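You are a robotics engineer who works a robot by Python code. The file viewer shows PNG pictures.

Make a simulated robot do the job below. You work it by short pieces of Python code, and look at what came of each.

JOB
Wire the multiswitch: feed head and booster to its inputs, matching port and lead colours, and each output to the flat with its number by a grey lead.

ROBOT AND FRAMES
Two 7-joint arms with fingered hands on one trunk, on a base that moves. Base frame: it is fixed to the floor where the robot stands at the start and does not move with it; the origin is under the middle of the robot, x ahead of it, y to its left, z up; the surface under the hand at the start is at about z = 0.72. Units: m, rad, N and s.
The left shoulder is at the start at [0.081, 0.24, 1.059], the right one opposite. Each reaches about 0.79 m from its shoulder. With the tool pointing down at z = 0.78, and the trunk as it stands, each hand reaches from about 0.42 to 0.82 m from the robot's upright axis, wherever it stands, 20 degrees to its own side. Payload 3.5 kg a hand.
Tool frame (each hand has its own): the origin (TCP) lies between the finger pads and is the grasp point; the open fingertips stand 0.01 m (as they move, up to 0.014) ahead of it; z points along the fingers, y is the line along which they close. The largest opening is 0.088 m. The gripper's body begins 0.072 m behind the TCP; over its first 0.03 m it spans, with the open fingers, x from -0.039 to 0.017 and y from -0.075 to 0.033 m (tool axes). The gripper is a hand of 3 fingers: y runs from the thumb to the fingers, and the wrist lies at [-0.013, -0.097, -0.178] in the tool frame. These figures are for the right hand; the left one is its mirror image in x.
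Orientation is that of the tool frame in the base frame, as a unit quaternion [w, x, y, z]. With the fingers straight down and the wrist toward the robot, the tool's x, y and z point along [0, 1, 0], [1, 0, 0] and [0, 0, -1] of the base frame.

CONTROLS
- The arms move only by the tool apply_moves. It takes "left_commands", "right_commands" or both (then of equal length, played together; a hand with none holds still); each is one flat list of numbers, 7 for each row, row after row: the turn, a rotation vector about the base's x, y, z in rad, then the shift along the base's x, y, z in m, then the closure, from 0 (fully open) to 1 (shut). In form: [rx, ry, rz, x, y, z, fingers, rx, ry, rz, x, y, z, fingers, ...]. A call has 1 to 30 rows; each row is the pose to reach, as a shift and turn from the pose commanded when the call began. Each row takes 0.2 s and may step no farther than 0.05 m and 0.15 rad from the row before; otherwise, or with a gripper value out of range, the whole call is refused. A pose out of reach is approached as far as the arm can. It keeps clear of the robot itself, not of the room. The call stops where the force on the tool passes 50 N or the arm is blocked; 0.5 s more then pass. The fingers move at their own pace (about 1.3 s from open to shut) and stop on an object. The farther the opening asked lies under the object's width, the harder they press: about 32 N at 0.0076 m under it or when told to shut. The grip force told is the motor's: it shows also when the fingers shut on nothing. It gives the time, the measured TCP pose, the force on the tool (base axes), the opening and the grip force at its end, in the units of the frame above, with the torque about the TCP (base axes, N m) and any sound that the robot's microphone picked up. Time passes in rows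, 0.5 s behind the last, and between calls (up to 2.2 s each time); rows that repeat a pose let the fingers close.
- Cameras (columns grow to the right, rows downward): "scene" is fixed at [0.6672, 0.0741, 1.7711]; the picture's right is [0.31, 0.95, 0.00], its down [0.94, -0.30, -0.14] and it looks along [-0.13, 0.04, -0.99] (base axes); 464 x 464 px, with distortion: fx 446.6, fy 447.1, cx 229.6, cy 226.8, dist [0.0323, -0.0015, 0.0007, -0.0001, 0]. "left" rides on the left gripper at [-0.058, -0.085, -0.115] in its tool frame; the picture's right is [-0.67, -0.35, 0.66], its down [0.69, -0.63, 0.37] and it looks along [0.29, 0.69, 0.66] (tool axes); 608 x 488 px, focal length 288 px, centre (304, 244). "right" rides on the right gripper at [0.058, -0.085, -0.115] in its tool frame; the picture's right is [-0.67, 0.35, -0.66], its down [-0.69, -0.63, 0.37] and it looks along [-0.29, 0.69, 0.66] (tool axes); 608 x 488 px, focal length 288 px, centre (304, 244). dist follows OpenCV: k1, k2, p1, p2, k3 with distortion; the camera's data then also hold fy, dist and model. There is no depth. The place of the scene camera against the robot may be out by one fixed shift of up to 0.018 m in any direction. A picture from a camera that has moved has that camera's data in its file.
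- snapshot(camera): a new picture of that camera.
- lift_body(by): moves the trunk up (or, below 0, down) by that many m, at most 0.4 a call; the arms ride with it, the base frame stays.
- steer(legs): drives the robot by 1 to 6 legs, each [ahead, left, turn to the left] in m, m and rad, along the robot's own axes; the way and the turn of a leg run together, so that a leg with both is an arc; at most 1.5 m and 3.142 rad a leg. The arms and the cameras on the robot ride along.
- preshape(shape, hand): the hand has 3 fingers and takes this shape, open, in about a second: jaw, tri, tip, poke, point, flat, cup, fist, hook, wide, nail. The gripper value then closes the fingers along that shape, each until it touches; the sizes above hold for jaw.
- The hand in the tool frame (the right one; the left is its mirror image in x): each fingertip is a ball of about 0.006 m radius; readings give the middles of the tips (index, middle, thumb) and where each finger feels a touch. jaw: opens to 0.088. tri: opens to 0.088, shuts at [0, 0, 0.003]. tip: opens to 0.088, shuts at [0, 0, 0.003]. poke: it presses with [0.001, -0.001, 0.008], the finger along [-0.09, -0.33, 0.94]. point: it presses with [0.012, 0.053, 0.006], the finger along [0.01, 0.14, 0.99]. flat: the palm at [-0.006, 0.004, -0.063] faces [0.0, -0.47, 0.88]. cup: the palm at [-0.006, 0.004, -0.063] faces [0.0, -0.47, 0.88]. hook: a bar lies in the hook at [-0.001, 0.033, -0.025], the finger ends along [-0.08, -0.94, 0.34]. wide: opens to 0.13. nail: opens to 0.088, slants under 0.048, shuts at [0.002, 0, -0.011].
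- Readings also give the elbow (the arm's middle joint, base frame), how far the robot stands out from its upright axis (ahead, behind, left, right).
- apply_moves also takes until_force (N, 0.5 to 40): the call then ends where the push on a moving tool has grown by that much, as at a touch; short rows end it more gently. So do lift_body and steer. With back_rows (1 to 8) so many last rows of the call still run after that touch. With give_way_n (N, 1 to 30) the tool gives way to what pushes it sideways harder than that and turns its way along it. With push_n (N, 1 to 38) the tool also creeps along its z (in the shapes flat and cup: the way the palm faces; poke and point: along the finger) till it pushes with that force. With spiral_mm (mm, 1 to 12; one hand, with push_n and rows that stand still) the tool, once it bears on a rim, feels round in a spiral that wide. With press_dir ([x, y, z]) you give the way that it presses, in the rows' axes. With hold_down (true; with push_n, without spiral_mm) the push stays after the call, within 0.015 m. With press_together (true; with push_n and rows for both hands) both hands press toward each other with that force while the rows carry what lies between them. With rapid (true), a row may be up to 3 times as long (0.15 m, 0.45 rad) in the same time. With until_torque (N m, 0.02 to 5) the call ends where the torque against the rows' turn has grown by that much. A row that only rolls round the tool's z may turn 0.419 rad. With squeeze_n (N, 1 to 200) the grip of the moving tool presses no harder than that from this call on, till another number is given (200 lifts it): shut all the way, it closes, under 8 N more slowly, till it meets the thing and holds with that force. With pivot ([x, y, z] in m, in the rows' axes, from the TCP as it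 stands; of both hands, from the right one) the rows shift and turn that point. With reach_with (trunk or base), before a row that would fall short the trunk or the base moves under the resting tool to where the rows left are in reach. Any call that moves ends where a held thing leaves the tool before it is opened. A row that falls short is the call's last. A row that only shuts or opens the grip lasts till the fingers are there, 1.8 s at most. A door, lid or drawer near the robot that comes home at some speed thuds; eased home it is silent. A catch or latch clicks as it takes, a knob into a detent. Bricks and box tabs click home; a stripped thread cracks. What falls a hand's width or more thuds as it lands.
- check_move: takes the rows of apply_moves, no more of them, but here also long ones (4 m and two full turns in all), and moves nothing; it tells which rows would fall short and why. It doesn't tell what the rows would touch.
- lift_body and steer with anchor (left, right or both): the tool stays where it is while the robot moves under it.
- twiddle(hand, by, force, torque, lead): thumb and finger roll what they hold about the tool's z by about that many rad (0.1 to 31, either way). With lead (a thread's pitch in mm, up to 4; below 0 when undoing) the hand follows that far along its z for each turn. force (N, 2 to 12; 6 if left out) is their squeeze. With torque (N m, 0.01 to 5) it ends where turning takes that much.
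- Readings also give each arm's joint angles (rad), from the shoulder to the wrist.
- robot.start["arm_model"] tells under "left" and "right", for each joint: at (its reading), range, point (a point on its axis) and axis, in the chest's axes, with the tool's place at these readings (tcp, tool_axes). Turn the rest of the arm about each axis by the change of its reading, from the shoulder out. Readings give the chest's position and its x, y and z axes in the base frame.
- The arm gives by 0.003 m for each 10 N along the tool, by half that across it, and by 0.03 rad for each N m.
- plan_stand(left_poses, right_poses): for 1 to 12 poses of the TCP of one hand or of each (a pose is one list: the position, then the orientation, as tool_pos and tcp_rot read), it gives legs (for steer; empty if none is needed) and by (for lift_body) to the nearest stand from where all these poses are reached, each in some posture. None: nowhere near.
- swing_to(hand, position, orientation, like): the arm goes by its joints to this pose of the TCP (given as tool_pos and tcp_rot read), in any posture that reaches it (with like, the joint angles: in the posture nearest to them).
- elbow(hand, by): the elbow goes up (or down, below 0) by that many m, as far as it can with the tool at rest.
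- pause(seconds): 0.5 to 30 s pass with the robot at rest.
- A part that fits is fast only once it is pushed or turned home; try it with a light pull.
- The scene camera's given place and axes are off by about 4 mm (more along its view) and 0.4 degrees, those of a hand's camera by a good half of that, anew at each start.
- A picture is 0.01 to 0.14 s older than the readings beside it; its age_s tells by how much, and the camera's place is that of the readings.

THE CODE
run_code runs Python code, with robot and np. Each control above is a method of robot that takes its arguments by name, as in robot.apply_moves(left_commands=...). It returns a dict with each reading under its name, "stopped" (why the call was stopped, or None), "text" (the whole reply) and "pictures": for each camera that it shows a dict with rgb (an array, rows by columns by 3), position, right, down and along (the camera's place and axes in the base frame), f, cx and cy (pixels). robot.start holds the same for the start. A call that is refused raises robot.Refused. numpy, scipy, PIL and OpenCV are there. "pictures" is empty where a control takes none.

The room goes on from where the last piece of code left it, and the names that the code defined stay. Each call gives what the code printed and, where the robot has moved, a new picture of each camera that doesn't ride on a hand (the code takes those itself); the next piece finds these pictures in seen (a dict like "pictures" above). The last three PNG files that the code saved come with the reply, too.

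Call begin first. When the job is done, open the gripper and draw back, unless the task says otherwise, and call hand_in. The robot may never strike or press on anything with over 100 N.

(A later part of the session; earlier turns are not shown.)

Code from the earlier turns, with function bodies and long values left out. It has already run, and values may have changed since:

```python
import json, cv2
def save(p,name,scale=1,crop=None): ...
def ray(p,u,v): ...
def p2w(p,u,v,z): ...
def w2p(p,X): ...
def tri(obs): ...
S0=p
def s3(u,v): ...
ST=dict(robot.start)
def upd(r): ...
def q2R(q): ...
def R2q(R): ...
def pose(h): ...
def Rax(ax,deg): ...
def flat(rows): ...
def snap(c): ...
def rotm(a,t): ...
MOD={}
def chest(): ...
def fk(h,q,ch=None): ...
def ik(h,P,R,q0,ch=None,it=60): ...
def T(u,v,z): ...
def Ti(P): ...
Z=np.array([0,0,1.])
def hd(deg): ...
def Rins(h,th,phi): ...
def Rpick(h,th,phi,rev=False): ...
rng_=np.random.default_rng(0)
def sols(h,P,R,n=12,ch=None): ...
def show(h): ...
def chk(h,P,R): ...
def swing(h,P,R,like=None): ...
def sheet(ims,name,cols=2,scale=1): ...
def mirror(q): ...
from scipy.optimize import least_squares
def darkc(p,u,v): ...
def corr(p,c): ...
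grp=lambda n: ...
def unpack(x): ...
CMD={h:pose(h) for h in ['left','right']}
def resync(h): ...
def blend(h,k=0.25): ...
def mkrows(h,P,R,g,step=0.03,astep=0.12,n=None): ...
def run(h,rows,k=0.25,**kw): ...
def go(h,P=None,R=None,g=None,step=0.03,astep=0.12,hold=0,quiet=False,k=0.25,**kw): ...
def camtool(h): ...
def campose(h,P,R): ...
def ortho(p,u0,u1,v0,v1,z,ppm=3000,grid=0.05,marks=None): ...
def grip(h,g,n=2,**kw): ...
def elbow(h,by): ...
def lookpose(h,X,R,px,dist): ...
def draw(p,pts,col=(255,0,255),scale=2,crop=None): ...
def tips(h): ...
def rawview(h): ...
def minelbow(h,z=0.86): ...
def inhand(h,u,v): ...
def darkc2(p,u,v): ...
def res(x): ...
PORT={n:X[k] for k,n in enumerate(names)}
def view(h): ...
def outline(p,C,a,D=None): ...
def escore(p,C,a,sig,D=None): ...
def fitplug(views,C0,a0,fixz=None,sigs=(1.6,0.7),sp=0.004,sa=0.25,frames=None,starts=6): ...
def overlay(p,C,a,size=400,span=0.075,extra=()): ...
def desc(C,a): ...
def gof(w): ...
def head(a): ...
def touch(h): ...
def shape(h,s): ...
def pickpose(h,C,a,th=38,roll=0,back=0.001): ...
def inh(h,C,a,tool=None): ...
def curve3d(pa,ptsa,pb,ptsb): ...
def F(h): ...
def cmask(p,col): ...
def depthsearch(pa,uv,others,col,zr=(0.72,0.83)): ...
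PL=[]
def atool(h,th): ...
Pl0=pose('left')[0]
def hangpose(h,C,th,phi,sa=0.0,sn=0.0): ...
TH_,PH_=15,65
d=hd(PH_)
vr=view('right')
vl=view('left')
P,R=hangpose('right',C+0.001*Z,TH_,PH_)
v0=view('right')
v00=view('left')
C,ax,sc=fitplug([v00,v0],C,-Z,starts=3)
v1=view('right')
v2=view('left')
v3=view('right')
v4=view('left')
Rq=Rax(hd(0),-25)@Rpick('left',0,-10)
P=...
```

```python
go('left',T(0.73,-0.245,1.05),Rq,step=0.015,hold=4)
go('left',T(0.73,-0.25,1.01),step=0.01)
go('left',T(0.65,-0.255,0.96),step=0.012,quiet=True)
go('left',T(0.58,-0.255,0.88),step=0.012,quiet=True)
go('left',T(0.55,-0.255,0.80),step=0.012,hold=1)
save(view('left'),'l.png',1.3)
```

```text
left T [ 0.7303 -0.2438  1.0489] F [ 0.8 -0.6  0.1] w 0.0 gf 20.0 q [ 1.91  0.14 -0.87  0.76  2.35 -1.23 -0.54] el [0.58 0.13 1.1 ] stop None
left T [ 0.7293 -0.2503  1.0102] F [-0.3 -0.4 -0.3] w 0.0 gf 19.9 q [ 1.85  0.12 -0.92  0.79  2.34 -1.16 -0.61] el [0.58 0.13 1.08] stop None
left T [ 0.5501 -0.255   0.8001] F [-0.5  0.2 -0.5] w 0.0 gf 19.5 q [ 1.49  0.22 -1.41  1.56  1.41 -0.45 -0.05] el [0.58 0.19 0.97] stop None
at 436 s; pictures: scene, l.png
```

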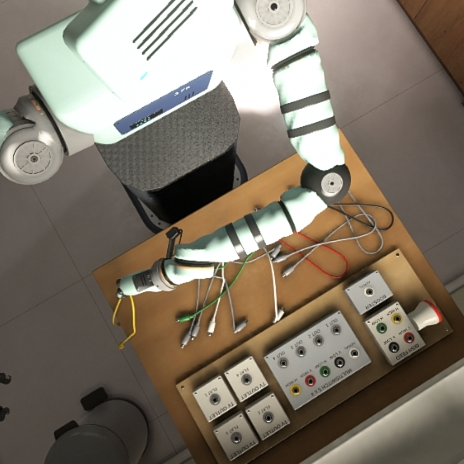

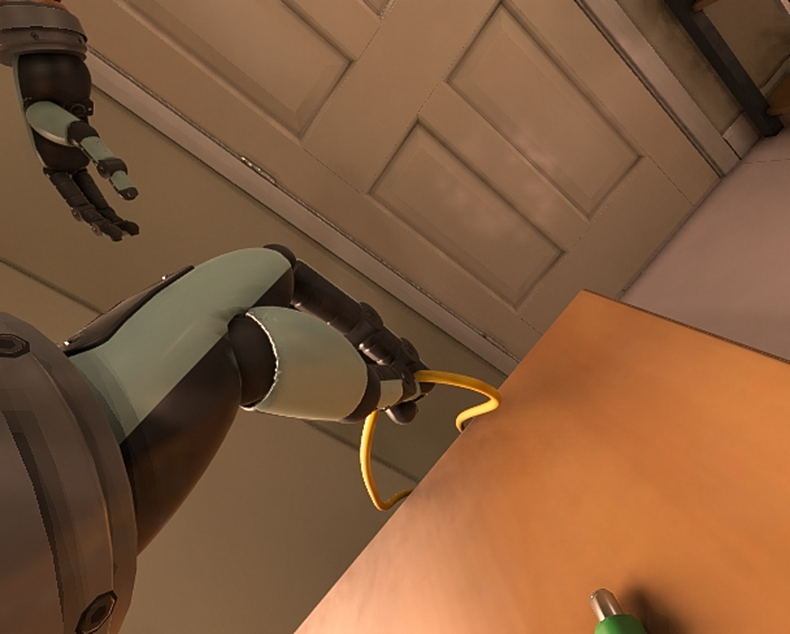

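```python
go('left',T(0.60,-0.255,0.90),step=0.006,until_force=5)
go('left',T(0.68,-0.24,1.05),step=0.01)
Rq=Rax(hd(0),-5)@Rpick('left',0,-10)
print(chk('left',T(0.69,-0.21,1.05),Rq),chk('left',T(0.54,-0.23,0.77),Rq))
go('left',T(0.69,-0.21,1.05),Rq,step=0.01,astep=0.05,hold=6)
sheet([view('left'),view('right')],'l.png')
```

```text
left T [ 0.5994 -0.2557  0.8996] F [ 0.2 -0.6 -0.7] w 0.0 gf 19.5 q [ 1.66  0.28 -1.25  1.5   1.81 -0.62 -0.21] el [0.59 0.19 1.03] stop None
left T [ 0.6791 -0.2398  1.0508] F [ 0.2  0.6 -1. ] w 0.0 gf 20.4 q [ 1.88  0.29 -1.    1.15  2.28 -1.03 -0.37] el [0.59 0.17 1.1 ] stop None
every row is in reach every row is in reach
left T [ 0.6902 -0.2107  1.0495] F [ 0.2  0.3 -0.5] w 0.0 gf 20.5 q [ 2.07  0.22 -1.09  0.91  2.44 -1.43 -0.22] el [0.58 0.14 1.15] stop None
at 452 s; pictures: scene, l.png
```

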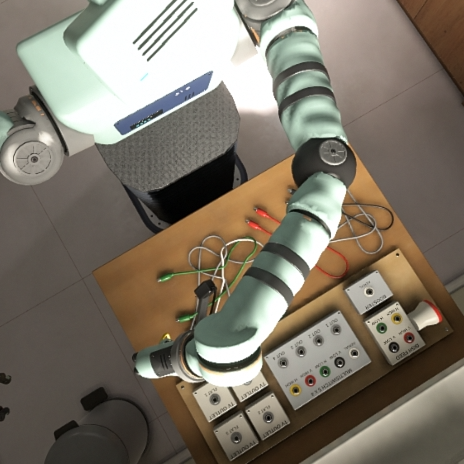

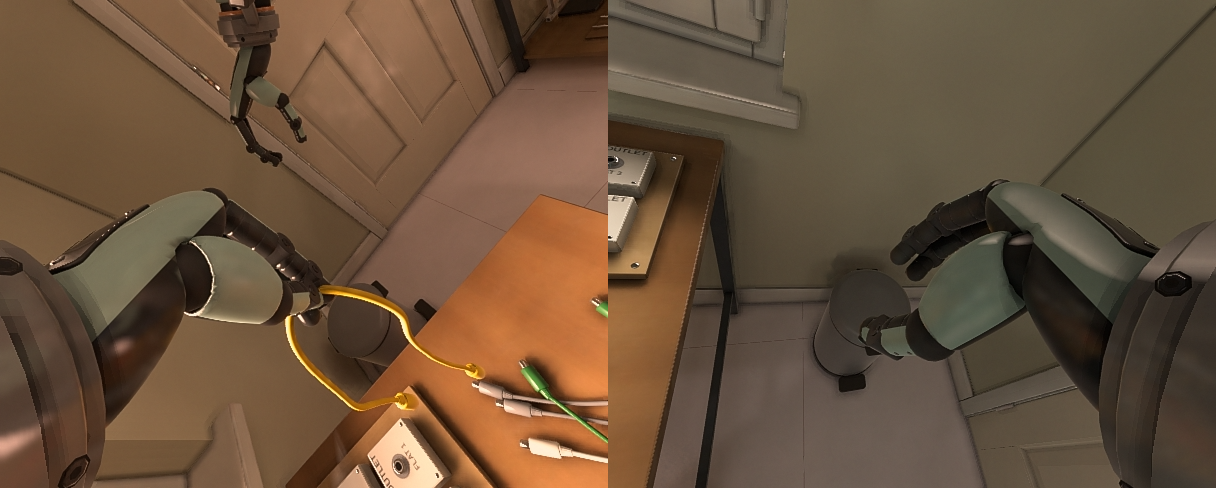

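```python
Rq=Rpick('left',0,-5)
ims=[]
go('left',T(0.73,-0.215,1.04),Rq,step=0.01,astep=0.05,hold=4)
go('left',T(0.70,-0.22,1.0),step=0.008,quiet=True)
go('left',T(0.62,-0.225,0.95),step=0.01); ims.append(view('left'))
go('left',T(0.56,-0.225,0.88),step=0.01); ims.append(view('left'))
sheet(ims,'l.png')
```

```text
left T [ 0.7235 -0.2143  1.0423] F [ 0.   0.6 -1.4] w 0.0 gf 19.8 q [ 2.13  0.07 -1.09  0.53  2.48 -1.57 -0.28] el [0.55 0.09 1.15] stop None
  !! off target
left T [ 0.6199 -0.2253  0.9507] F [-0.5 -1.1  0.3] w 0.0 gf 20.4 q [ 1.98  0.27 -1.29  1.33  2.14 -1.09  0.06] el [0.58 0.16 1.12] stop None
left T [ 0.5609 -0.2243  0.8801] F [ 0.4  0.3 -0.1] w 0.0 gf 19.8 q [ 1.94  0.26 -1.44  1.57  1.86 -0.86  0.26] el [0.59 0.16 1.1 ] stop None
at 465 s; pictures: scene, l.png
```

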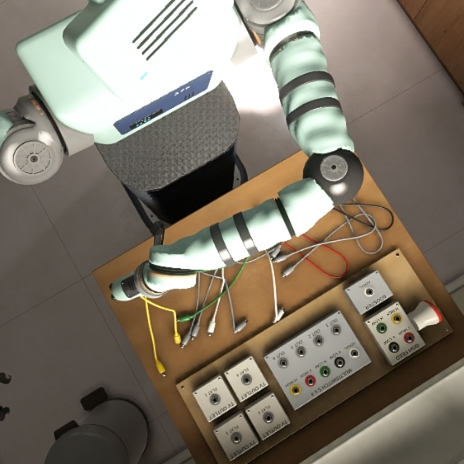

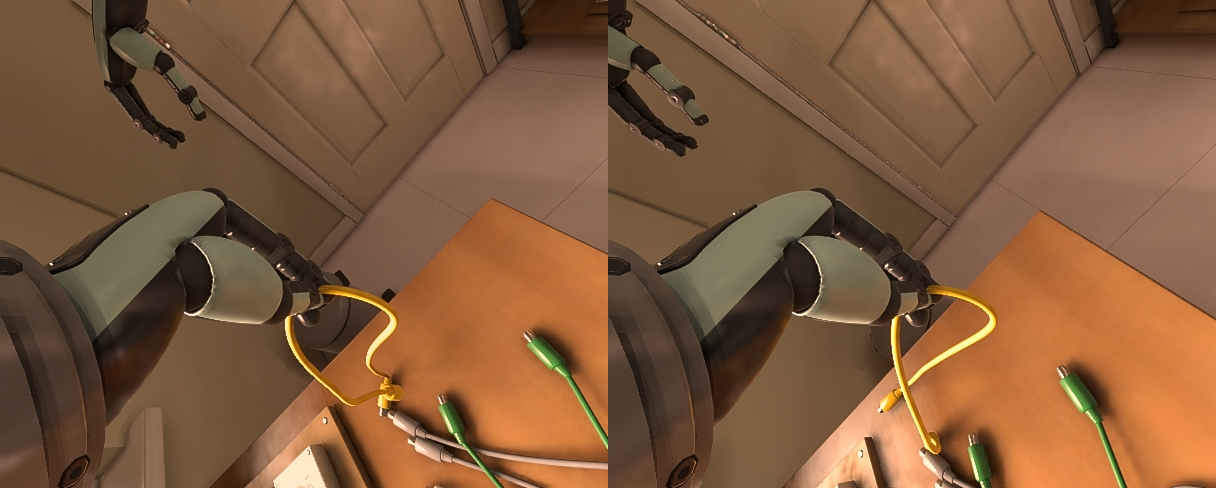

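```python
go('left',T(0.52,-0.215,0.83),step=0.01,quiet=True)
go('left',T(0.515,-0.215,0.775),step=0.008,hold=1); v0=view('left')
sheet([v0,snap('scene')],'l.png')
```

```text
left T [ 0.5144 -0.2139  0.7747] F [-1.3 -0.2 -0.5] w 0.0 gf 19.6 q [ 1.8   0.18 -1.63  1.66  1.44 -0.68  0.51] el [0.59 0.15 1.05] stop None
at 470 s; pictures: scene, l.png
```

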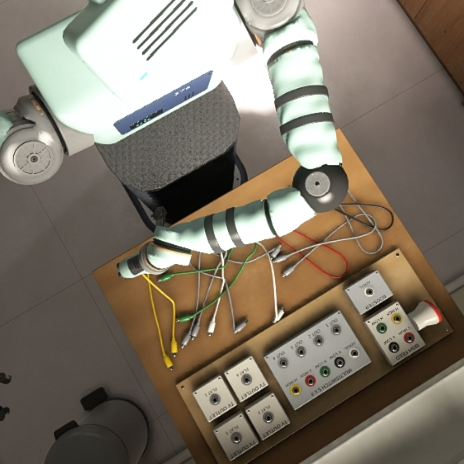

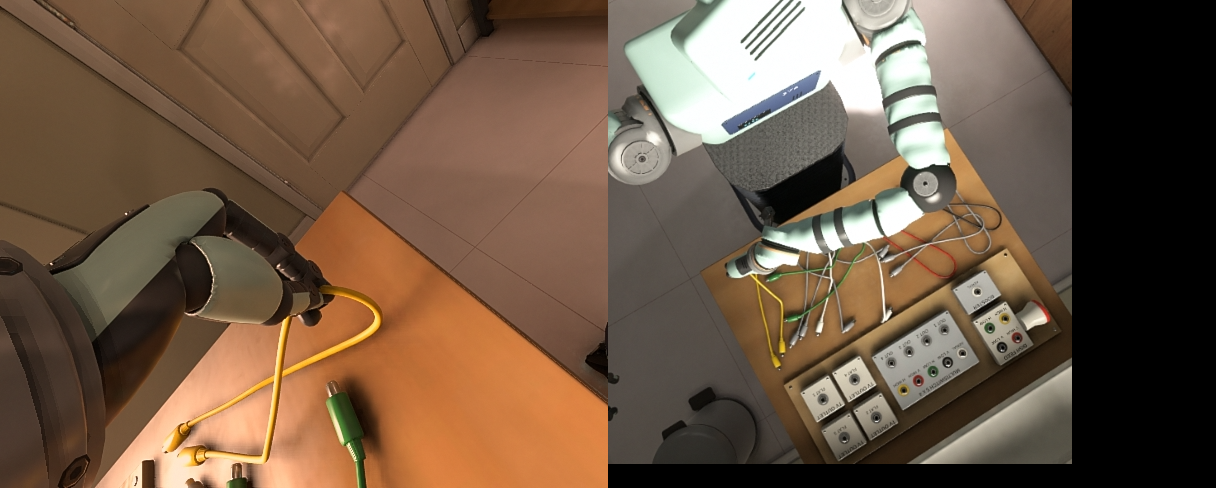

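```python
go('left',T(0.515,-0.215,0.755),step=0.006,until_force=3)
grip('left',gof(0.035),n=4)
go('left',T(0.52,-0.21,0.85),step=0.015)
go('left',T(0.62,0.05,0.90),Rins('left',80,-100))
print(chk('left',T(0.60,0.24,0.86),Rins('left',95,-110)))
go('left',T(0.60,0.24,0.86),Rins('left',95,-110),g=0.75,hold=1); va=view('left')
go('left',T(0.68,0.30,0.84),Rins('left',65,-125),hold=1); vb=view('left')
save(ortho(va,0.46,0.80,0.0,0.38,0.728),'l.png')
```

```text
left T [ 0.5142 -0.2151  0.7546] F [-0.2 -0.2  0.7] w 0.0 gf 20.0 q [ 1.76  0.16 -1.65  1.62  1.4  -0.67  0.49] el [0.58 0.15 1.03] stop None
left T [ 0.5208 -0.2103  0.8504] F [-0.5 -0.8  0. ] w 0.0356 gf 0.1 q [ 1.94  0.27 -1.53  1.74  1.64 -0.76  0.48] el [0.59 0.16 1.1 ] stop None
left T [0.6205 0.0497 0.9007] F [-0.  -0.1 -0.3] w 0.0356 gf 0.1 q [ 1.96  1.06 -1.59  2.41  1.35 -1.39  2.26] el [0.54 0.38 1.16] stop None
left hand would fall short: row 6, 7, 8 (row 6: joint 4, 6 at its end (1 is at the shoulder); short by 0.025 m and 0.035 rad; another posture of the arm reaches the last pose; with reach_with the robot looks for a place from which the rows are in reach)
left T [0.6082 0.1761 0.8738] F [ 1.3 -0.3  0.1] w 0.0223 gf 0.0 q [ 0.62  0.48 -0.1   2.52  1.84 -2.85  1.74] el [0.42 0.35 0.82] stop None
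  !! off target
left T [0.681  0.3003 0.8399] F [ 0.7 -0.3  0.9] w 0.0223 gf 0.1 q [ 0.6   0.54  0.42  1.77  2.1  -2.4   0.7 ] el [0.42 0.38 0.83] stop None
at 483 s; pictures: scene, l.png
```

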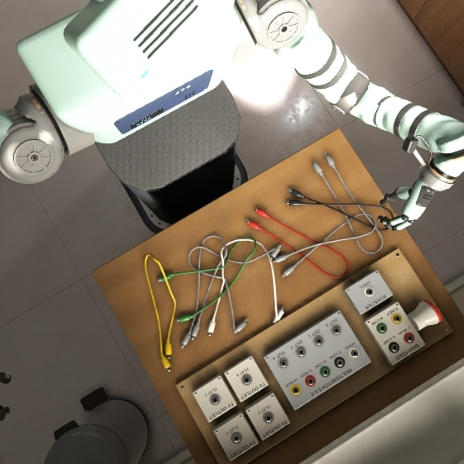

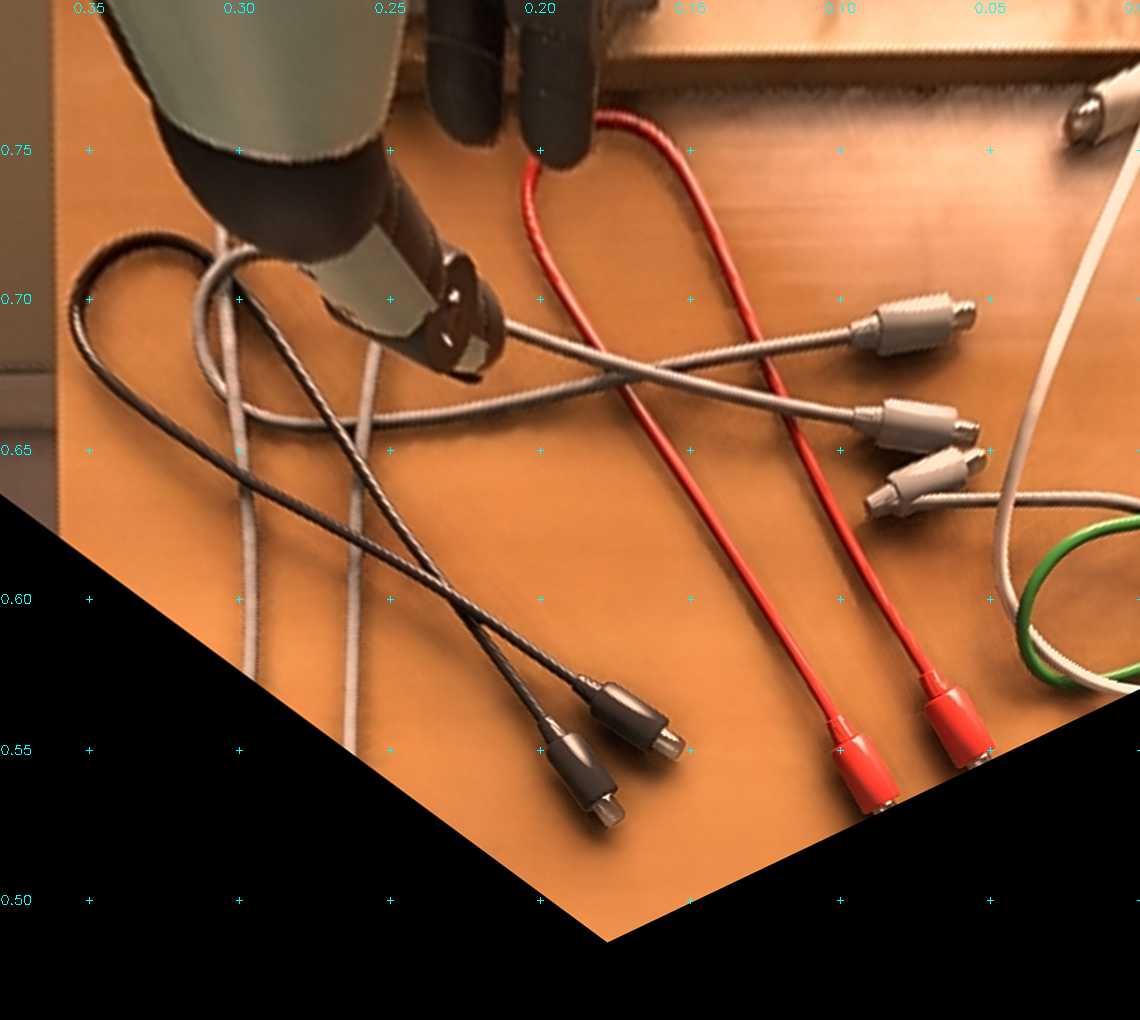

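```python
_go=go
def go(h,P=None,R=None,force=False,**kw):
    if not force:
        c=chk(h,P,R)
        if 'every row' not in c: print('REFUSED',c); raise RuntimeError('short')
    return _go(h,P,R,**kw)
def best_q(h,P,R,zmin=0.88,fam=-1,n=24,ref=None):
    lo,hi=MOD[h]['rng'].T; out=[]
    base=np.array([1.0,0.9,-0.7,1.9,1.3,-1.3,1.0]) if fam<0 else np.array([1.4,0.9,-1.3,1.9,-1.7,1.3,-0.8])
    for i in range(n):
        q0=base+rng_.normal(size=7)*[.5,.4,.5,.3,.7,.3,1.2]
        q,ok=ik(h,P,R,np.clip(q0,lo,hi))
        if ok and q[5]*fam>0:
            el=Ti(fk(h,q)[2][3]); m=min((q-lo).min(),(hi-q).min(),abs(q[5])*0.8)
            sc=min(m,0.6)-8*max(0,zmin-el[2])-1.0*max(0,el[2]-1.05)
            if ref is not None: sc-=0.1*np.abs(q-ref).max()
            out.append((sc,m,q,el))
    return max(out,key=lambda t:t[0]) if out else None
def sw(h,P,R,**kw):
    b=best_q(h,P,R,**kw); print('plan',np.round(b[1],2),np.round(b[2],2),np.round(b[3],2))
    swing(h,P,R,b[2]); resync(h)
def cmask(p,col):
    hsv=cv2.cvtColor(p['rgb'],cv2.COLOR_RGB2HSV).astype(int); H,S_,V=hsv[...,0],hsv[...,1],hsv[...,2]
    if col=='y': return (H>=19)&(H<=35)&(S_>130)&(V>110)
    if col=='g': return (H>35)&(H<85)&(S_>90)&(V>30)
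    if col=='r': return ((H<6)|(H>172))&(S_>140)&(V>60)
    if col=='k': return (V<95)&(S_<150)
    if col=='w': return (S_<95)&(V>90)
go('left',T(0.70,0.33,0.88),Rins('left',75,-110))
sw('left',T(0.72,0.38,0.86),Rins('left',85,-100)); upd(robot.pause(seconds=0.5)); vb=view('left')
for uv in [(0.62,0.262),(0.64,0.30),(0.66,0.328),(0.68,0.348),(0.70,0.354),(0.718,0.335),(0.71,0.31),(0.68,0.28)]:
    X,c=depthsearch(va,w2p(va,T(*uv,0.728)),[vb],'k',(0.72,0.75)); print(uv,Ti(X),round(c,1))
save(ortho(vb,0.58,0.78,0.2,0.38,0.728,4000),'l.png')
```

```text
left T [0.7011 0.3317 0.8795] F [ 0.3  0.7 -0.4] w 0.0223 gf 0.1 q [ 0.64  0.58  0.45  1.9   1.89 -2.38  0.85] el [0.43 0.39 0.84] stop None
plan 0.66 [ 0.48  1.04  0.13  1.85  1.59 -1.66  0.69] [0.37 0.49 0.92]
left T [0.7209 0.3804 0.86  ] F [-0.1  0.4  0.7] w 0.0223 gf 0.0 q [ 0.46  1.09  0.11  1.87  1.61 -1.61  0.7 ] el [0.37 0.5  0.93] stop None
(0.62, 0.262) [0.6233 0.2657 0.72  ] 3.0
(0.64, 0.3) [0.6395 0.2994 0.729 ] -0.9
(0.66, 0.328) [0.6574 0.3248 0.7325] -0.6
(0.68, 0.348) [0.6839 0.3528 0.722 ] -0.7
(0.7, 0.354) [0.7032 0.3577 0.7235] -0.7
(0.718, 0.335) [0.7243 0.3409 0.72  ] -0.7
(0.71, 0.31) [0.7027 0.3039 0.7375] -0.4
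(0.68, 0.28) [0.6852 0.2842 0.72  ] -0.5
at 486 s; pictures: scene, l.png
```

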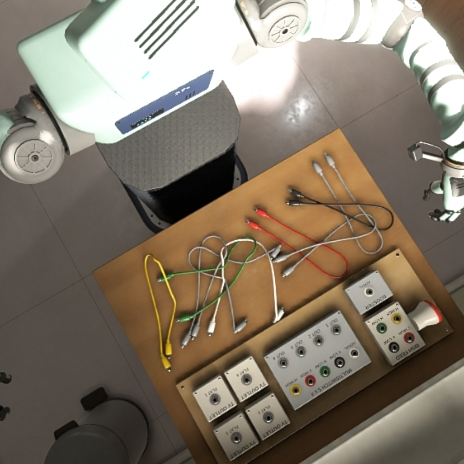

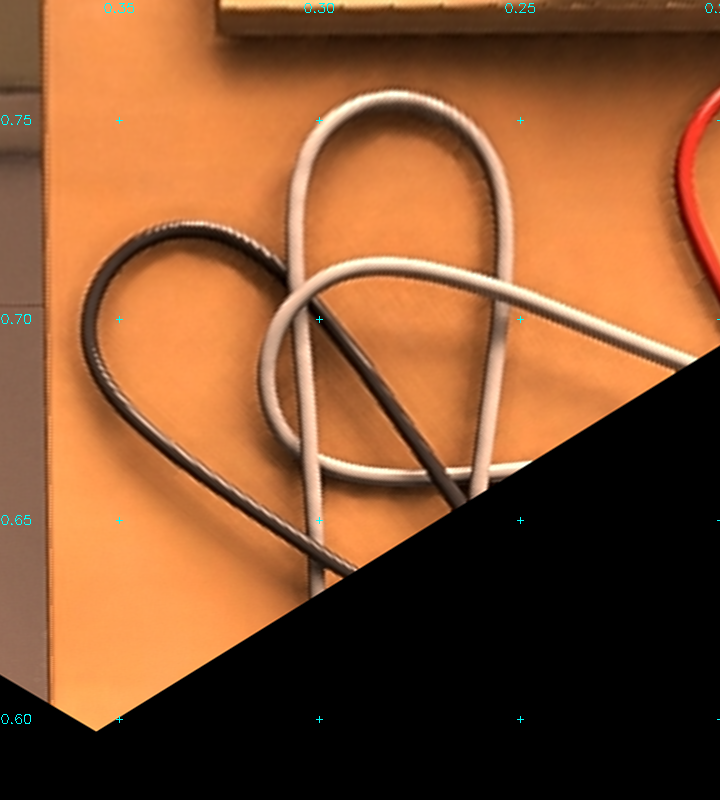

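```python
G=T(0.667,0.337,0.729); R=Rpick('left',0,45); P=G.copy(); P[2]=0.732
sw('left',P+0.08*Z,R)
grip('left',gof(0.026))
go('left',P+0.01*Z,R,step=0.012); go('left',P-0.004*Z,R,step=0.002,until_force=2.5)
go('left',CMD['left'][0]+0.0005*Z,quiet=True,k=0)
grip('left',1.0,n=4,squeeze_n=20)
go('left',T(0.675,0.345,0.78),step=0.008,hold=1)
sheet([view('left')],'l.png',1)
```

```text
plan 0.58 [ 0.33  1.19 -0.01  1.93  1.83 -1.36  0.02] [0.34 0.51 0.94]
left T [0.6679 0.3378 0.8118] F [ 0.8 -0.1  0.5] w 0.0223 gf 0.0 q [ 0.32  1.21 -0.03  1.94  1.83 -1.34  0.02] el [0.34 0.51 0.95] stop None
left T [0.6666 0.336  0.7427] F [ 0.4 -0.7  0.2] w 0.0263 gf 0.0 q [ 0.28  1.08 -0.09  1.87  1.69 -1.25 -0.12] el [0.33 0.5  0.91] stop None
left T [0.6653 0.3364 0.7303] F [-0.5  0.2  2.3] w 0.0269 gf 0.0 q [ 0.27  1.05 -0.11  1.84  1.66 -1.23 -0.14] el [0.33 0.49 0.91] stop stopped in row 8 (left hand): the force on the tool changed by as much as was asked; the commanded pose now lies on the row's line, as far along as the tool got
left T [0.6749 0.3458 0.7794] F [ 1.1 -0.2  0.2] w 0.0 gf 20.2 q [ 0.32  1.16 -0.07  1.87  1.78 -1.28 -0.08] el [0.34 0.51 0.93] stop None
at 497 s; pictures: scene, l.png
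```

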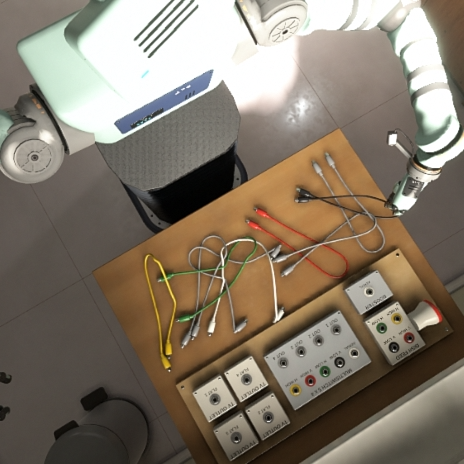

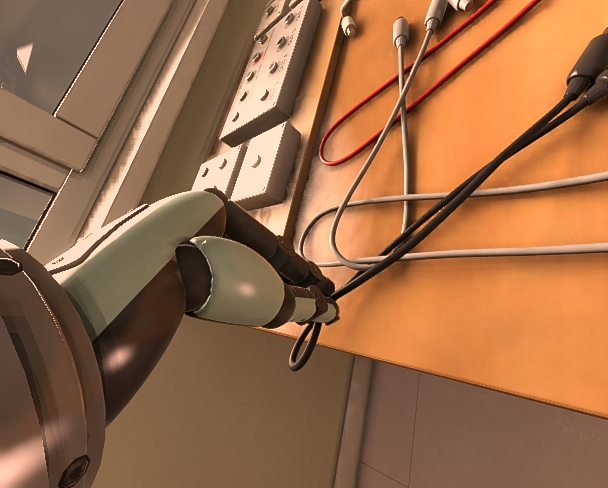

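```python
go('left',T(0.68,0.345,0.87),step=0.008,hold=1); v0=view('left')
go('left',T(0.66,0.30,0.96),step=0.01,hold=1); v1=view('left')
sheet([v0,v1],'l.png')
```

```text
left T [0.6814 0.3452 0.8693] F [ 0.1 -0.7 -0.4] w 0.0 gf 20.3 q [ 0.43  1.33 -0.02  1.91  1.99 -1.39  0.06] el [0.35 0.52 0.99] stop None
left T [0.6617 0.3009 0.9603] F [-0.8  1.   0.7] w 0.0 gf 19.6 q [ 0.61  1.52 -0.02  2.05  2.16 -1.44  0.31] el [0.37 0.53 1.05] stop None
at 504 s; pictures: scene, l.png
```

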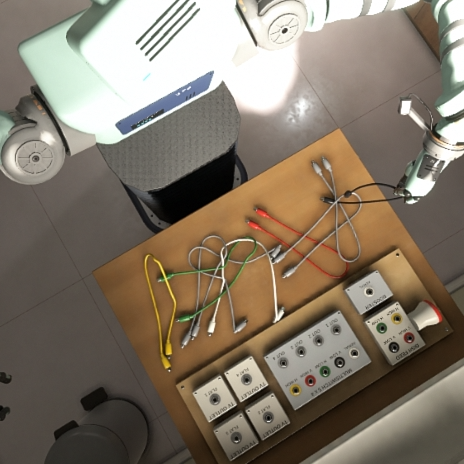

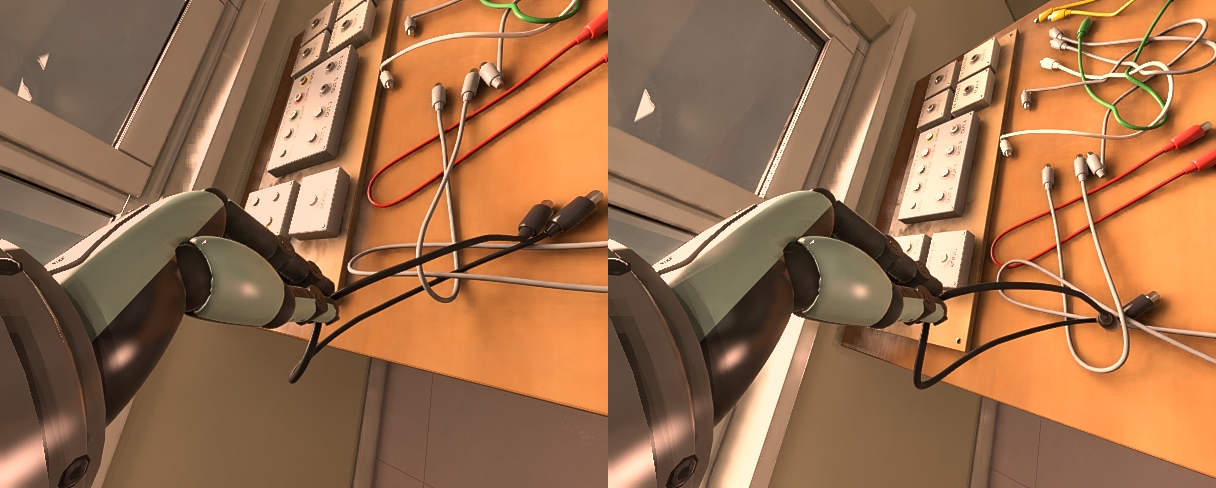

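```python
go('left',T(0.66,0.29,1.02),step=0.008,hold=1); v0=view('left')
go('left',T(0.66,0.27,1.09),step=0.008,hold=2); v1=view('left')
sheet([v0,v1],'l.png')
```

```text
left T [0.6595 0.2898 1.0192] F [ 0.6 -0.2 -0.8] w 0.0 gf 20.0 q [ 0.86  1.58 -0.13  2.01  2.3  -1.55  0.4 ] el [0.38 0.52 1.09] stop None
left T [0.6601 0.269  1.0913] F [ 0.  -0.3  0.3] w 0.0 gf 19.8 q [ 1.26  1.55 -0.32  1.92  2.44 -1.76  0.59] el [0.41 0.51 1.12] stop None
at 512 s; pictures: scene, l.png
```

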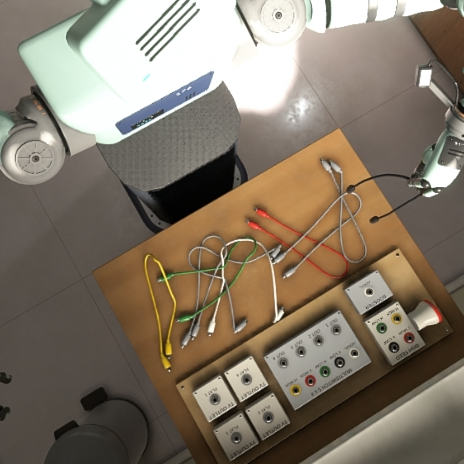

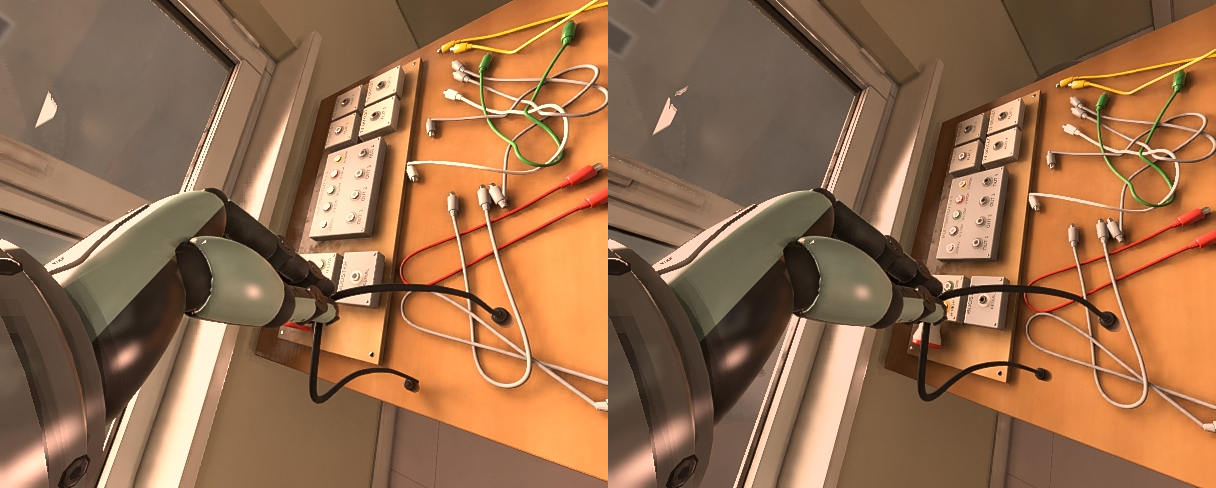

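```python
go('right',T(0.66,-0.30,0.98),Rins('right',70,60))
print(Ti(ST['chest position']),ST['chest axes'])
r=upd(robot.lift_body(by=-0.08,anchor='both')); resync('left'); resync('right')
print(r['stopped'],Ti(ST['chest position']),ST['chest axes'],ST['trunk travel left (down, up)'],ST['stands out']); show('left'); show('right')
```

```text
right T [ 0.6616 -0.3016  0.9812] F [ 0.1 -0.3  0.1] w 0.0335 gf 0.0 q [ 0.7   1.79 -0.2   2.35  1.67 -1.44  2.09] el [ 0.34 -0.53  1.14] stop None
[ 0.2336 -0.0002  1.0672] [[0.9466, 0.2111, -0.2436], [-0.2176, 0.976, -0.0001], [0.2377, 0.0531, 0.9699]]
None [0.2745 0.0005 0.9743] [[0.9037, 0.2014, -0.3779], [-0.2176, 0.976, -0.0001], [0.3688, 0.0823, 0.9259]] [-0.071, 0.384] [0.515, 0.254, 0.565, 0.551]
left T [0.6597 0.2693 1.0918] F [ 0.5  0.6 -0.3] w 0.0 gf 19.8 q [ 1.77  1.59 -0.4   1.8   2.73 -2.1   0.84] el [0.47 0.49 1.06] stop None
right T [ 0.6616 -0.3007  0.9804] F [0.9 0.7 0.6] w 0.0335 gf 0.0 q [ 1.08  2.34 -0.3   2.32  2.12 -1.16  1.8 ] el [ 0.29 -0.47  1.15] stop None
at 521 s; pictures: scene
```

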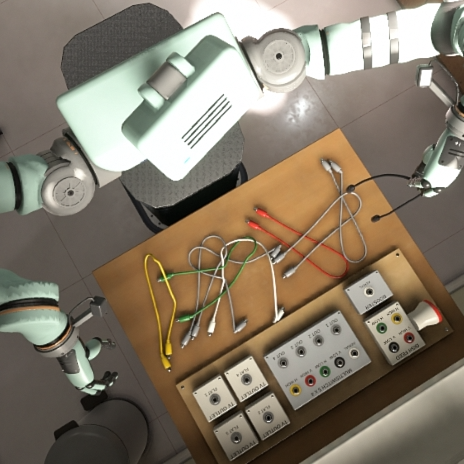

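```python
sp_=dict(o1=(799,659),o2=(745,691),o3=(693,724),o4=(640,759),aer=(852,729),vl=(809,757),hl=(765,785),vh=(721,812),hh=(677,840),f1=(436,867),f3=(499,984),f4=(530,807),f2=(594,921),boo=(897,545),dvh=(1017,683),dvl=(971,712),dhh=(981,625),dhl=(935,654))
U=np.array([s3(*sp_[n]) for n in sp_])-1/3.; X=np.array([PORT[n] for n in sp_])
U=np.vstack([U,np.array(s3(808,56))-1/3,np.array(s3(67,487))-1/3])
def rs(x):
    q=corr(S0,np.r_[x,0]); return np.r_[(w2p(q,X)-U[:18]).ravel()/0.3,x[:3]/0.012,x[3:]/0.007]
s=least_squares(rs,np.zeros(6),x_scale=0.001); CS=np.r_[s.x,0]; print(CS,np.abs(rs(s.x)[:36]).max()*.3)
def scene(): return corr(snap('scene'),CS)
S=scene(); vl=view('left')
for a,b in [((374,219),(435,374)),((352,186),(500,320))]:
    X,e=tri([(S,*a),(vl,*b)]); print(Ti(X),e)
sheet([vl,S],'l.png')
```

```text
[ 0.0016 -0.008  -0.0056  0.0065  0.0029 -0.0058  0.    ] 0.4325344037296759
[0.6927 0.2947 0.7988] [[2.6, 0.6], [4.0, -2.2]]
[0.6087 0.2427 0.9244] [[-0.1, -0.0], [-0.4, 0.1]]
at 524 s; pictures: l.png
```

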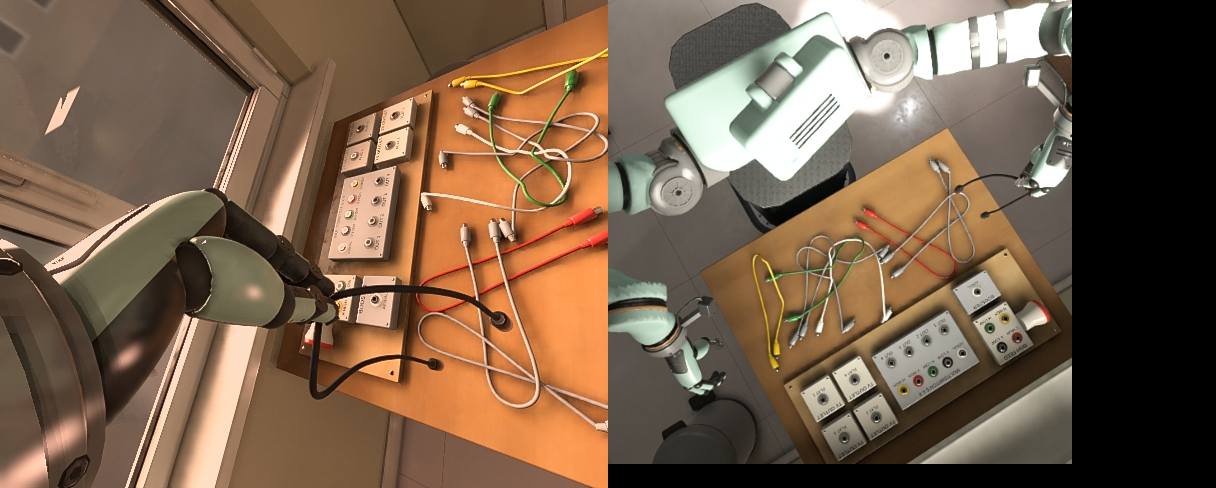

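```python
Rh=Rax(hd(0),-12)@Rpick('left',0,70)
print(chk('left',T(0.73,0.13,1.06),Rh))
go('left',T(0.73,0.13,1.06),Rh,step=0.012,astep=0.05,hold=8)
R=Rins('right',80,95); P=T(0.70,-0.04,0.90)
print(chk('right',P,R)); b=best_q('right',P,R); print(b)
```

```text
every row is in reach
left T [0.7314 0.1289 1.058 ] F [-0.4 -0.7 -1.2] w 0.0 gf 20.0 q [ 1.95  1.25 -0.68  1.88  2.2  -1.87  1.47] el [0.55 0.43 1.06] stop None
every row is in reach
(np.float64(0.34090956210430345), np.float64(0.34090956210430345), array([ 1.5714,  0.7147, -0.6071,  2.1724,  1.9505, -2.4964,  2.3526]), array([ 0.6167, -0.3315,  0.9147]))
at 533 s; pictures: scene
```

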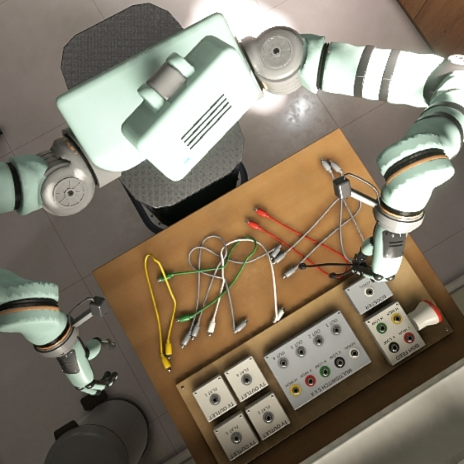

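```python
for phi in (90,105,120):
    for P in (T(0.70,0.05,0.90),PORT['vl']+0.02*Z):
        b=best_q('right',P,Rins('right',80,phi),n=10); print(phi,*(b[1:] if b else [None]))
R=Rins('right',80,105); P=T(0.72,-0.04,0.90)
go('right',T(0.70,-0.18,0.94),Rins('right',75,90),g=gof(0.034))
go('right',P,R,hold=2); vr=view('right'); vl=view('left')
sheet([vl,vr],'l.png')
```

```text
90 0.5355494115514263 [ 2.0934  0.7042 -1.2023  1.9777  1.7945 -1.9346  2.4138] [ 0.6271 -0.2787  1.0494]
90 0.6976535286840344 [ 1.7607  0.2962 -0.9467  0.94    1.1697 -1.4403  1.4576] [ 0.6306 -0.1908  0.9226]
105 0.5339874904664601 [ 1.7011  0.5276 -0.7432  1.9793  1.7542 -2.2701  2.1185] [ 0.6336 -0.2654  0.9294]
105 0.6085080853304274 [ 1.6426  0.2071 -0.5757  0.9094  1.0524 -1.4563  0.996 ] [ 0.6211 -0.1815  0.8892]
120 0.5622309140955399 [ 1.5914  0.4691 -0.5935  1.951   1.7385 -2.2125  1.7385] [ 0.6268 -0.2612  0.8948]
120 0.7196228480719327 [ 1.7531  0.3182 -0.864   0.8065  1.459  -1.2388  0.6454] [ 0.6319 -0.1987  0.9241]
right T [ 0.6982 -0.1798  0.9394] F [ 0.   0.5 -0.5] w 0.0335 gf 0.2 q [ 0.15  2.39  0.53  2.18  2.03 -0.84  1.45] el [ 0.4  -0.43  1.17] stop None
REFUSED right hand would fall short: row 7, 8 (row 7: joint 2 at its end (1 is at the shoulder); short by 0.012 m and 0.017 rad; another posture of the arm reaches the last pose; with reach_with the robot looks for a place from which the rows are in reach)
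Traceback (most recent call last):
  File "code75", line 7, in <module>
    go('right',P,R,hold=2); vr=view('right'); vl=view('left')
    ~~^^^^^^^^^^^^^^^^^^^^
  File "code68", line 6, in go
    if 'every row' not in c: print('REFUSED',c); raise RuntimeError('short')
                                                 ^^^^^^^^^^^^^^^^^^^^^^^^^^^
RuntimeError: short
at 538 s; pictures: scene
```

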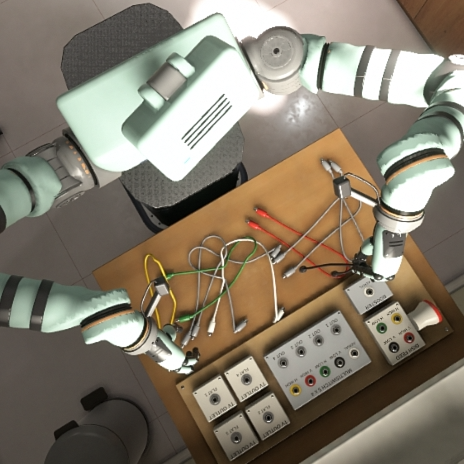

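```python
sw('right',T(0.72,-0.14,0.92),Rins('right',80,105),zmin=0.97)
R=Rins('right',80,105); P=T(0.72,-0.04,0.90)
go('right',P,R,hold=2); vr=view('right'); vl=view('left')
sheet([vl,vr],'l.png')
```

```text
plan 0.35 [ 1.54  1.23 -0.6   2.16  1.91 -1.8   1.6 ] [ 0.55 -0.45  0.98]
right T [ 0.7199 -0.1408  0.9196] F [-0.5  1.   0. ] w 0.0335 gf 0.1 q [ 1.56  1.26 -0.6   2.17  1.93 -1.79  1.61] el [ 0.54 -0.45  0.98] stop None
right T [ 0.7206 -0.0391  0.9007] F [-0.2  0.5 -0.5] w 0.0335 gf 0.0 q [ 1.75  0.96 -0.84  2.11  1.79 -1.86  1.86] el [ 0.6  -0.38  0.98] stop None
at 545 s; pictures: scene, l.png
```

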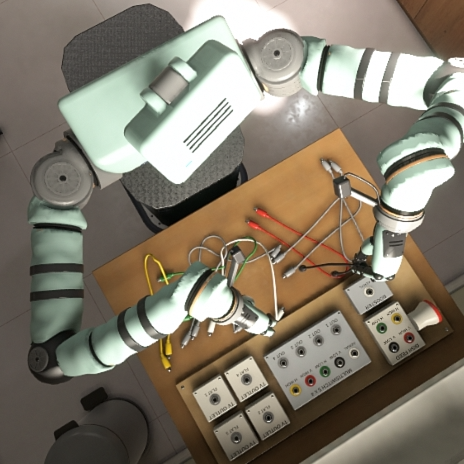

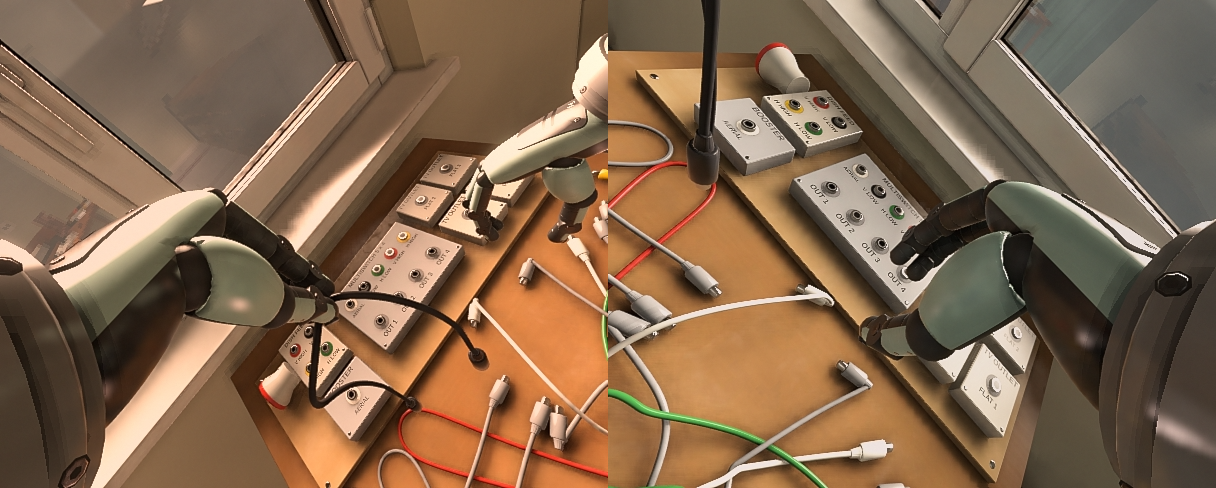

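```python
X,e=tri([(vl,478,357),(vr,96,165)]); print(Ti(X),e)
C,ax,sc=fitplug([vl,vr],X,-Z,starts=4); print(desc(C,ax),sc)
cv=curve3d(vr,[(98,110),(100,70),(102,30),(103,2)],vl,[(476,350),(468,337),(455,324),(440,314),(420,305),(400,299),(380,296)])
sheet([overlay(vr,C,ax,400,0.1),overlay(vl,C,ax,400,0.1)],'r.png',2)
```

```text
[0.6994 0.0803 0.8772] [[0.7, 0.8], [1.6, -0.4]]
C [0.699  0.0815 0.8795] head -136.9 pitch -88.9 5.902635715912281
[0.6989 0.0803 0.9137] [[-0.1, -0.0], [-0.0, 0.0]]
[0.6995 0.0807 0.9332] [[0.1, -0.1], [0.0, 0.1]]
[0.7008 0.0821 0.9483] [[0.1, -0.1], [0.1, 0.1]]
[0.7014 0.083  0.9573] [[0.2, -0.1], [0.1, 0.1]]
at 545 s; pictures: r.png
```

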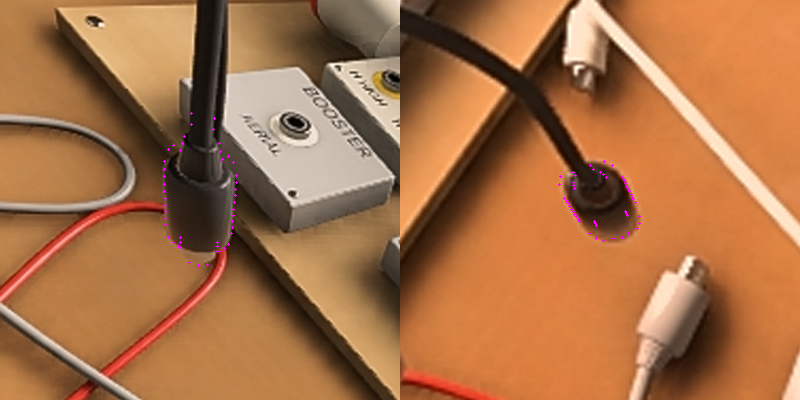

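```python
def hangpose(h,C,th,phi,sa=0.002,sn=0.0):
    R=Rins(h,th,phi); a,n=atool(h,th); return C-R@(sa*a+sn*n+np.array([0,0.0005,0.0035])),R
TH_,PH_=70,100
P,R=hangpose('right',C,TH_,PH_); d=hd(PH_)
go('right',P-0.03*d,R,step=0.015,hold=2); vr=view('right'); vl=view('left')
C,ax,sc=fitplug([vl,vr],C,-Z,starts=3); print(desc(C,ax),sc,inh('right',C,ax))
P,R=hangpose('right',C,TH_,PH_)
go('right',P,R,step=0.006,hold=3); v0=view('right'); v00=view('left')
C,ax,sc=fitplug([v00,v0],C,-Z,starts=3); print(desc(C,ax),sc,inh('right',C,ax))
sheet([overlay(v,C,ax,400,0.08,tips('right')) for v in (vr,v0,v00)],'r.png',3)
```

```text
right T [0.7052 0.0522 0.8841] F [-0.3  0.3  0. ] w 0.0335 gf 0.0 q [ 1.76  0.72 -0.93  2.06  1.59 -1.83  2.15] el [ 0.63 -0.31  0.96] stop None
C [0.6968 0.0823 0.8793] head -156.8 pitch -88.0 6.507755185495534 inhand c [27.7 -2.9 15.1] th 69.7 yaw -2.2
right T [0.6952 0.0822 0.8845] F [-0.4  0.4  0.2] w 0.0335 gf 0.0 q [ 1.82  0.64 -0.97  2.02  1.58 -1.85  2.21] el [ 0.63 -0.28  0.97] stop None
C [0.6972 0.0834 0.8791] head -170.9 pitch -87.0 6.242095010669838 inhand c [-1.   2.2  5.3] th 70.2 yaw -3.2
at 549 s; pictures: scene, r.png
```

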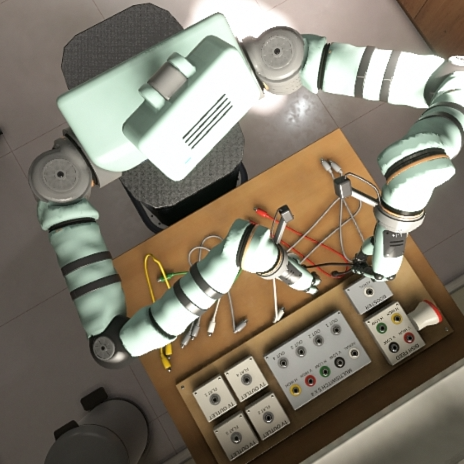

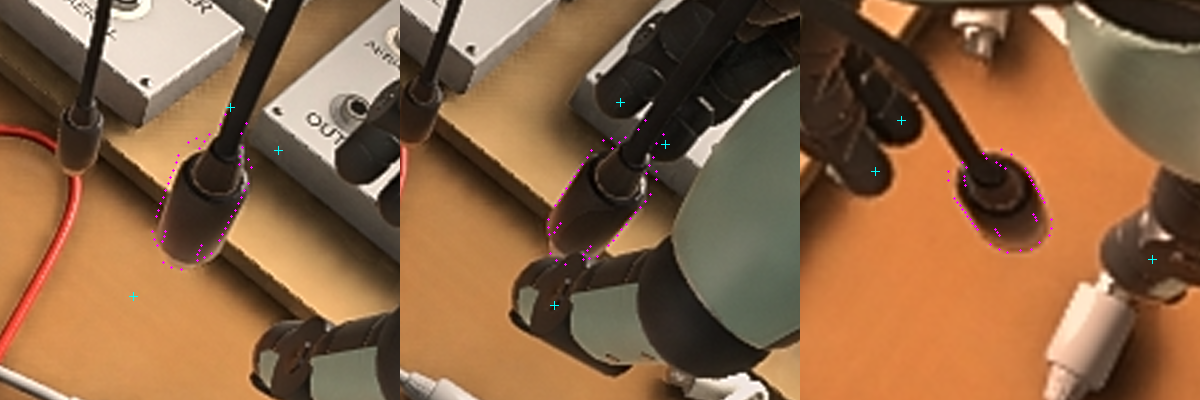

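```python
grip('right',gof(0.021),n=3)
grip('right',1.0,n=4,squeeze_n=12); show('right'); print(touch('right'),ST['right_fingertips'])
v1=view('right'); v2=view('left')
upd(robot.pause(seconds=6)); show('right'); print(touch('right'),ST['right_fingertips'])
v3=view('right'); v4=view('left')
sheet([overlay(v,C,ax,300,0.07) for v in (v1,v3,v2,v4)],'r.png',4)
```

```text
right T [0.6952 0.0822 0.8845] F [0.4 0.5 0.3] w 0.0086 gf 12.1 q [ 1.82  0.64 -0.97  2.02  1.58 -1.85  2.21] el [ 0.63 -0.28  0.97] stop None
[[0.0063, 0.0062, 0.0018], [-0.005, 0.0042, 0.0064], [0.001, -0.0056, 0.0018]] [[0.0072, 0.0097, 0.0026], [-0.0085, 0.007, 0.0023], [0.0006, -0.0092, 0.0016]]
right T [0.6952 0.0822 0.8845] F [ 0.2 -0.   1.2] w 0.0075 gf 12.0 q [ 1.82  0.64 -0.97  2.02  1.58 -1.85  2.21] el [ 0.63 -0.28  0.97] stop None
[[0.0053, 0.0062, 0.0018], [-0.0055, 0.0047, 0.0042], [-0.0005, -0.0067, 0.0021]] [[0.0075, 0.008, 0.003], [-0.0085, 0.007, 0.0023], [-0.0011, -0.0109, 0.0022]]
at 557 s; pictures: scene, r.png
```

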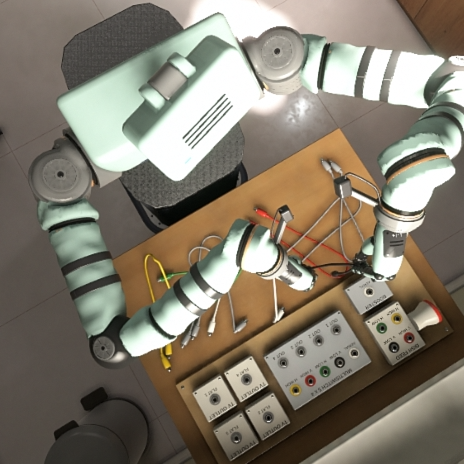

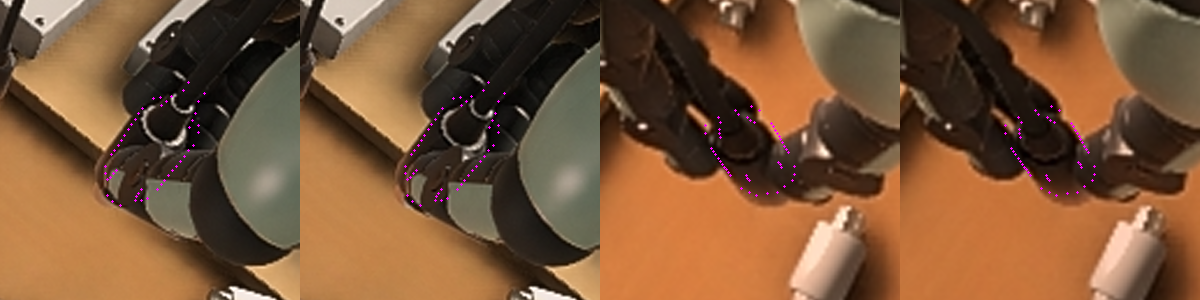

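```python
go('left',T(0.70,0.17,1.02),step=0.01,quiet=True)
go('left',T(0.69,0.225,0.93),Rpick('left',0,85),step=0.01,astep=0.06)
go('left',T(0.69,0.235,0.87),step=0.01,hold=1); show('right'); print(touch('right'))
sheet([view('left'),view('right')],'l.png')
```

```text
left T [0.6901 0.225  0.9278] F [-0.2  0.8  0. ] w 0.0 gf 20.2 q [ 1.6   1.57 -0.66  2.31  2.   -1.81  1.66] el [0.47 0.5  1.03] stop None
left T [0.6893 0.234  0.8699] F [-0.1 -0.7  0.6] w 0.0 gf 19.7 q [ 1.39  1.61 -0.67  2.39  1.77 -1.63  1.61] el [0.46 0.51 1.02] stop None
right T [0.6951 0.0825 0.8844] F [ 0.2  0.1 -0.2] w 0.0075 gf 12.2 q [ 1.82  0.64 -0.97  2.02  1.58 -1.85  2.21] el [ 0.63 -0.28  0.97] stop None
[[0.0042, 0.0056, 0.0021], [-0.0037, 0.0055, 0.0048], [0.0014, -0.0074, 0.002]]
at 566 s; pictures: scene, l.png
```

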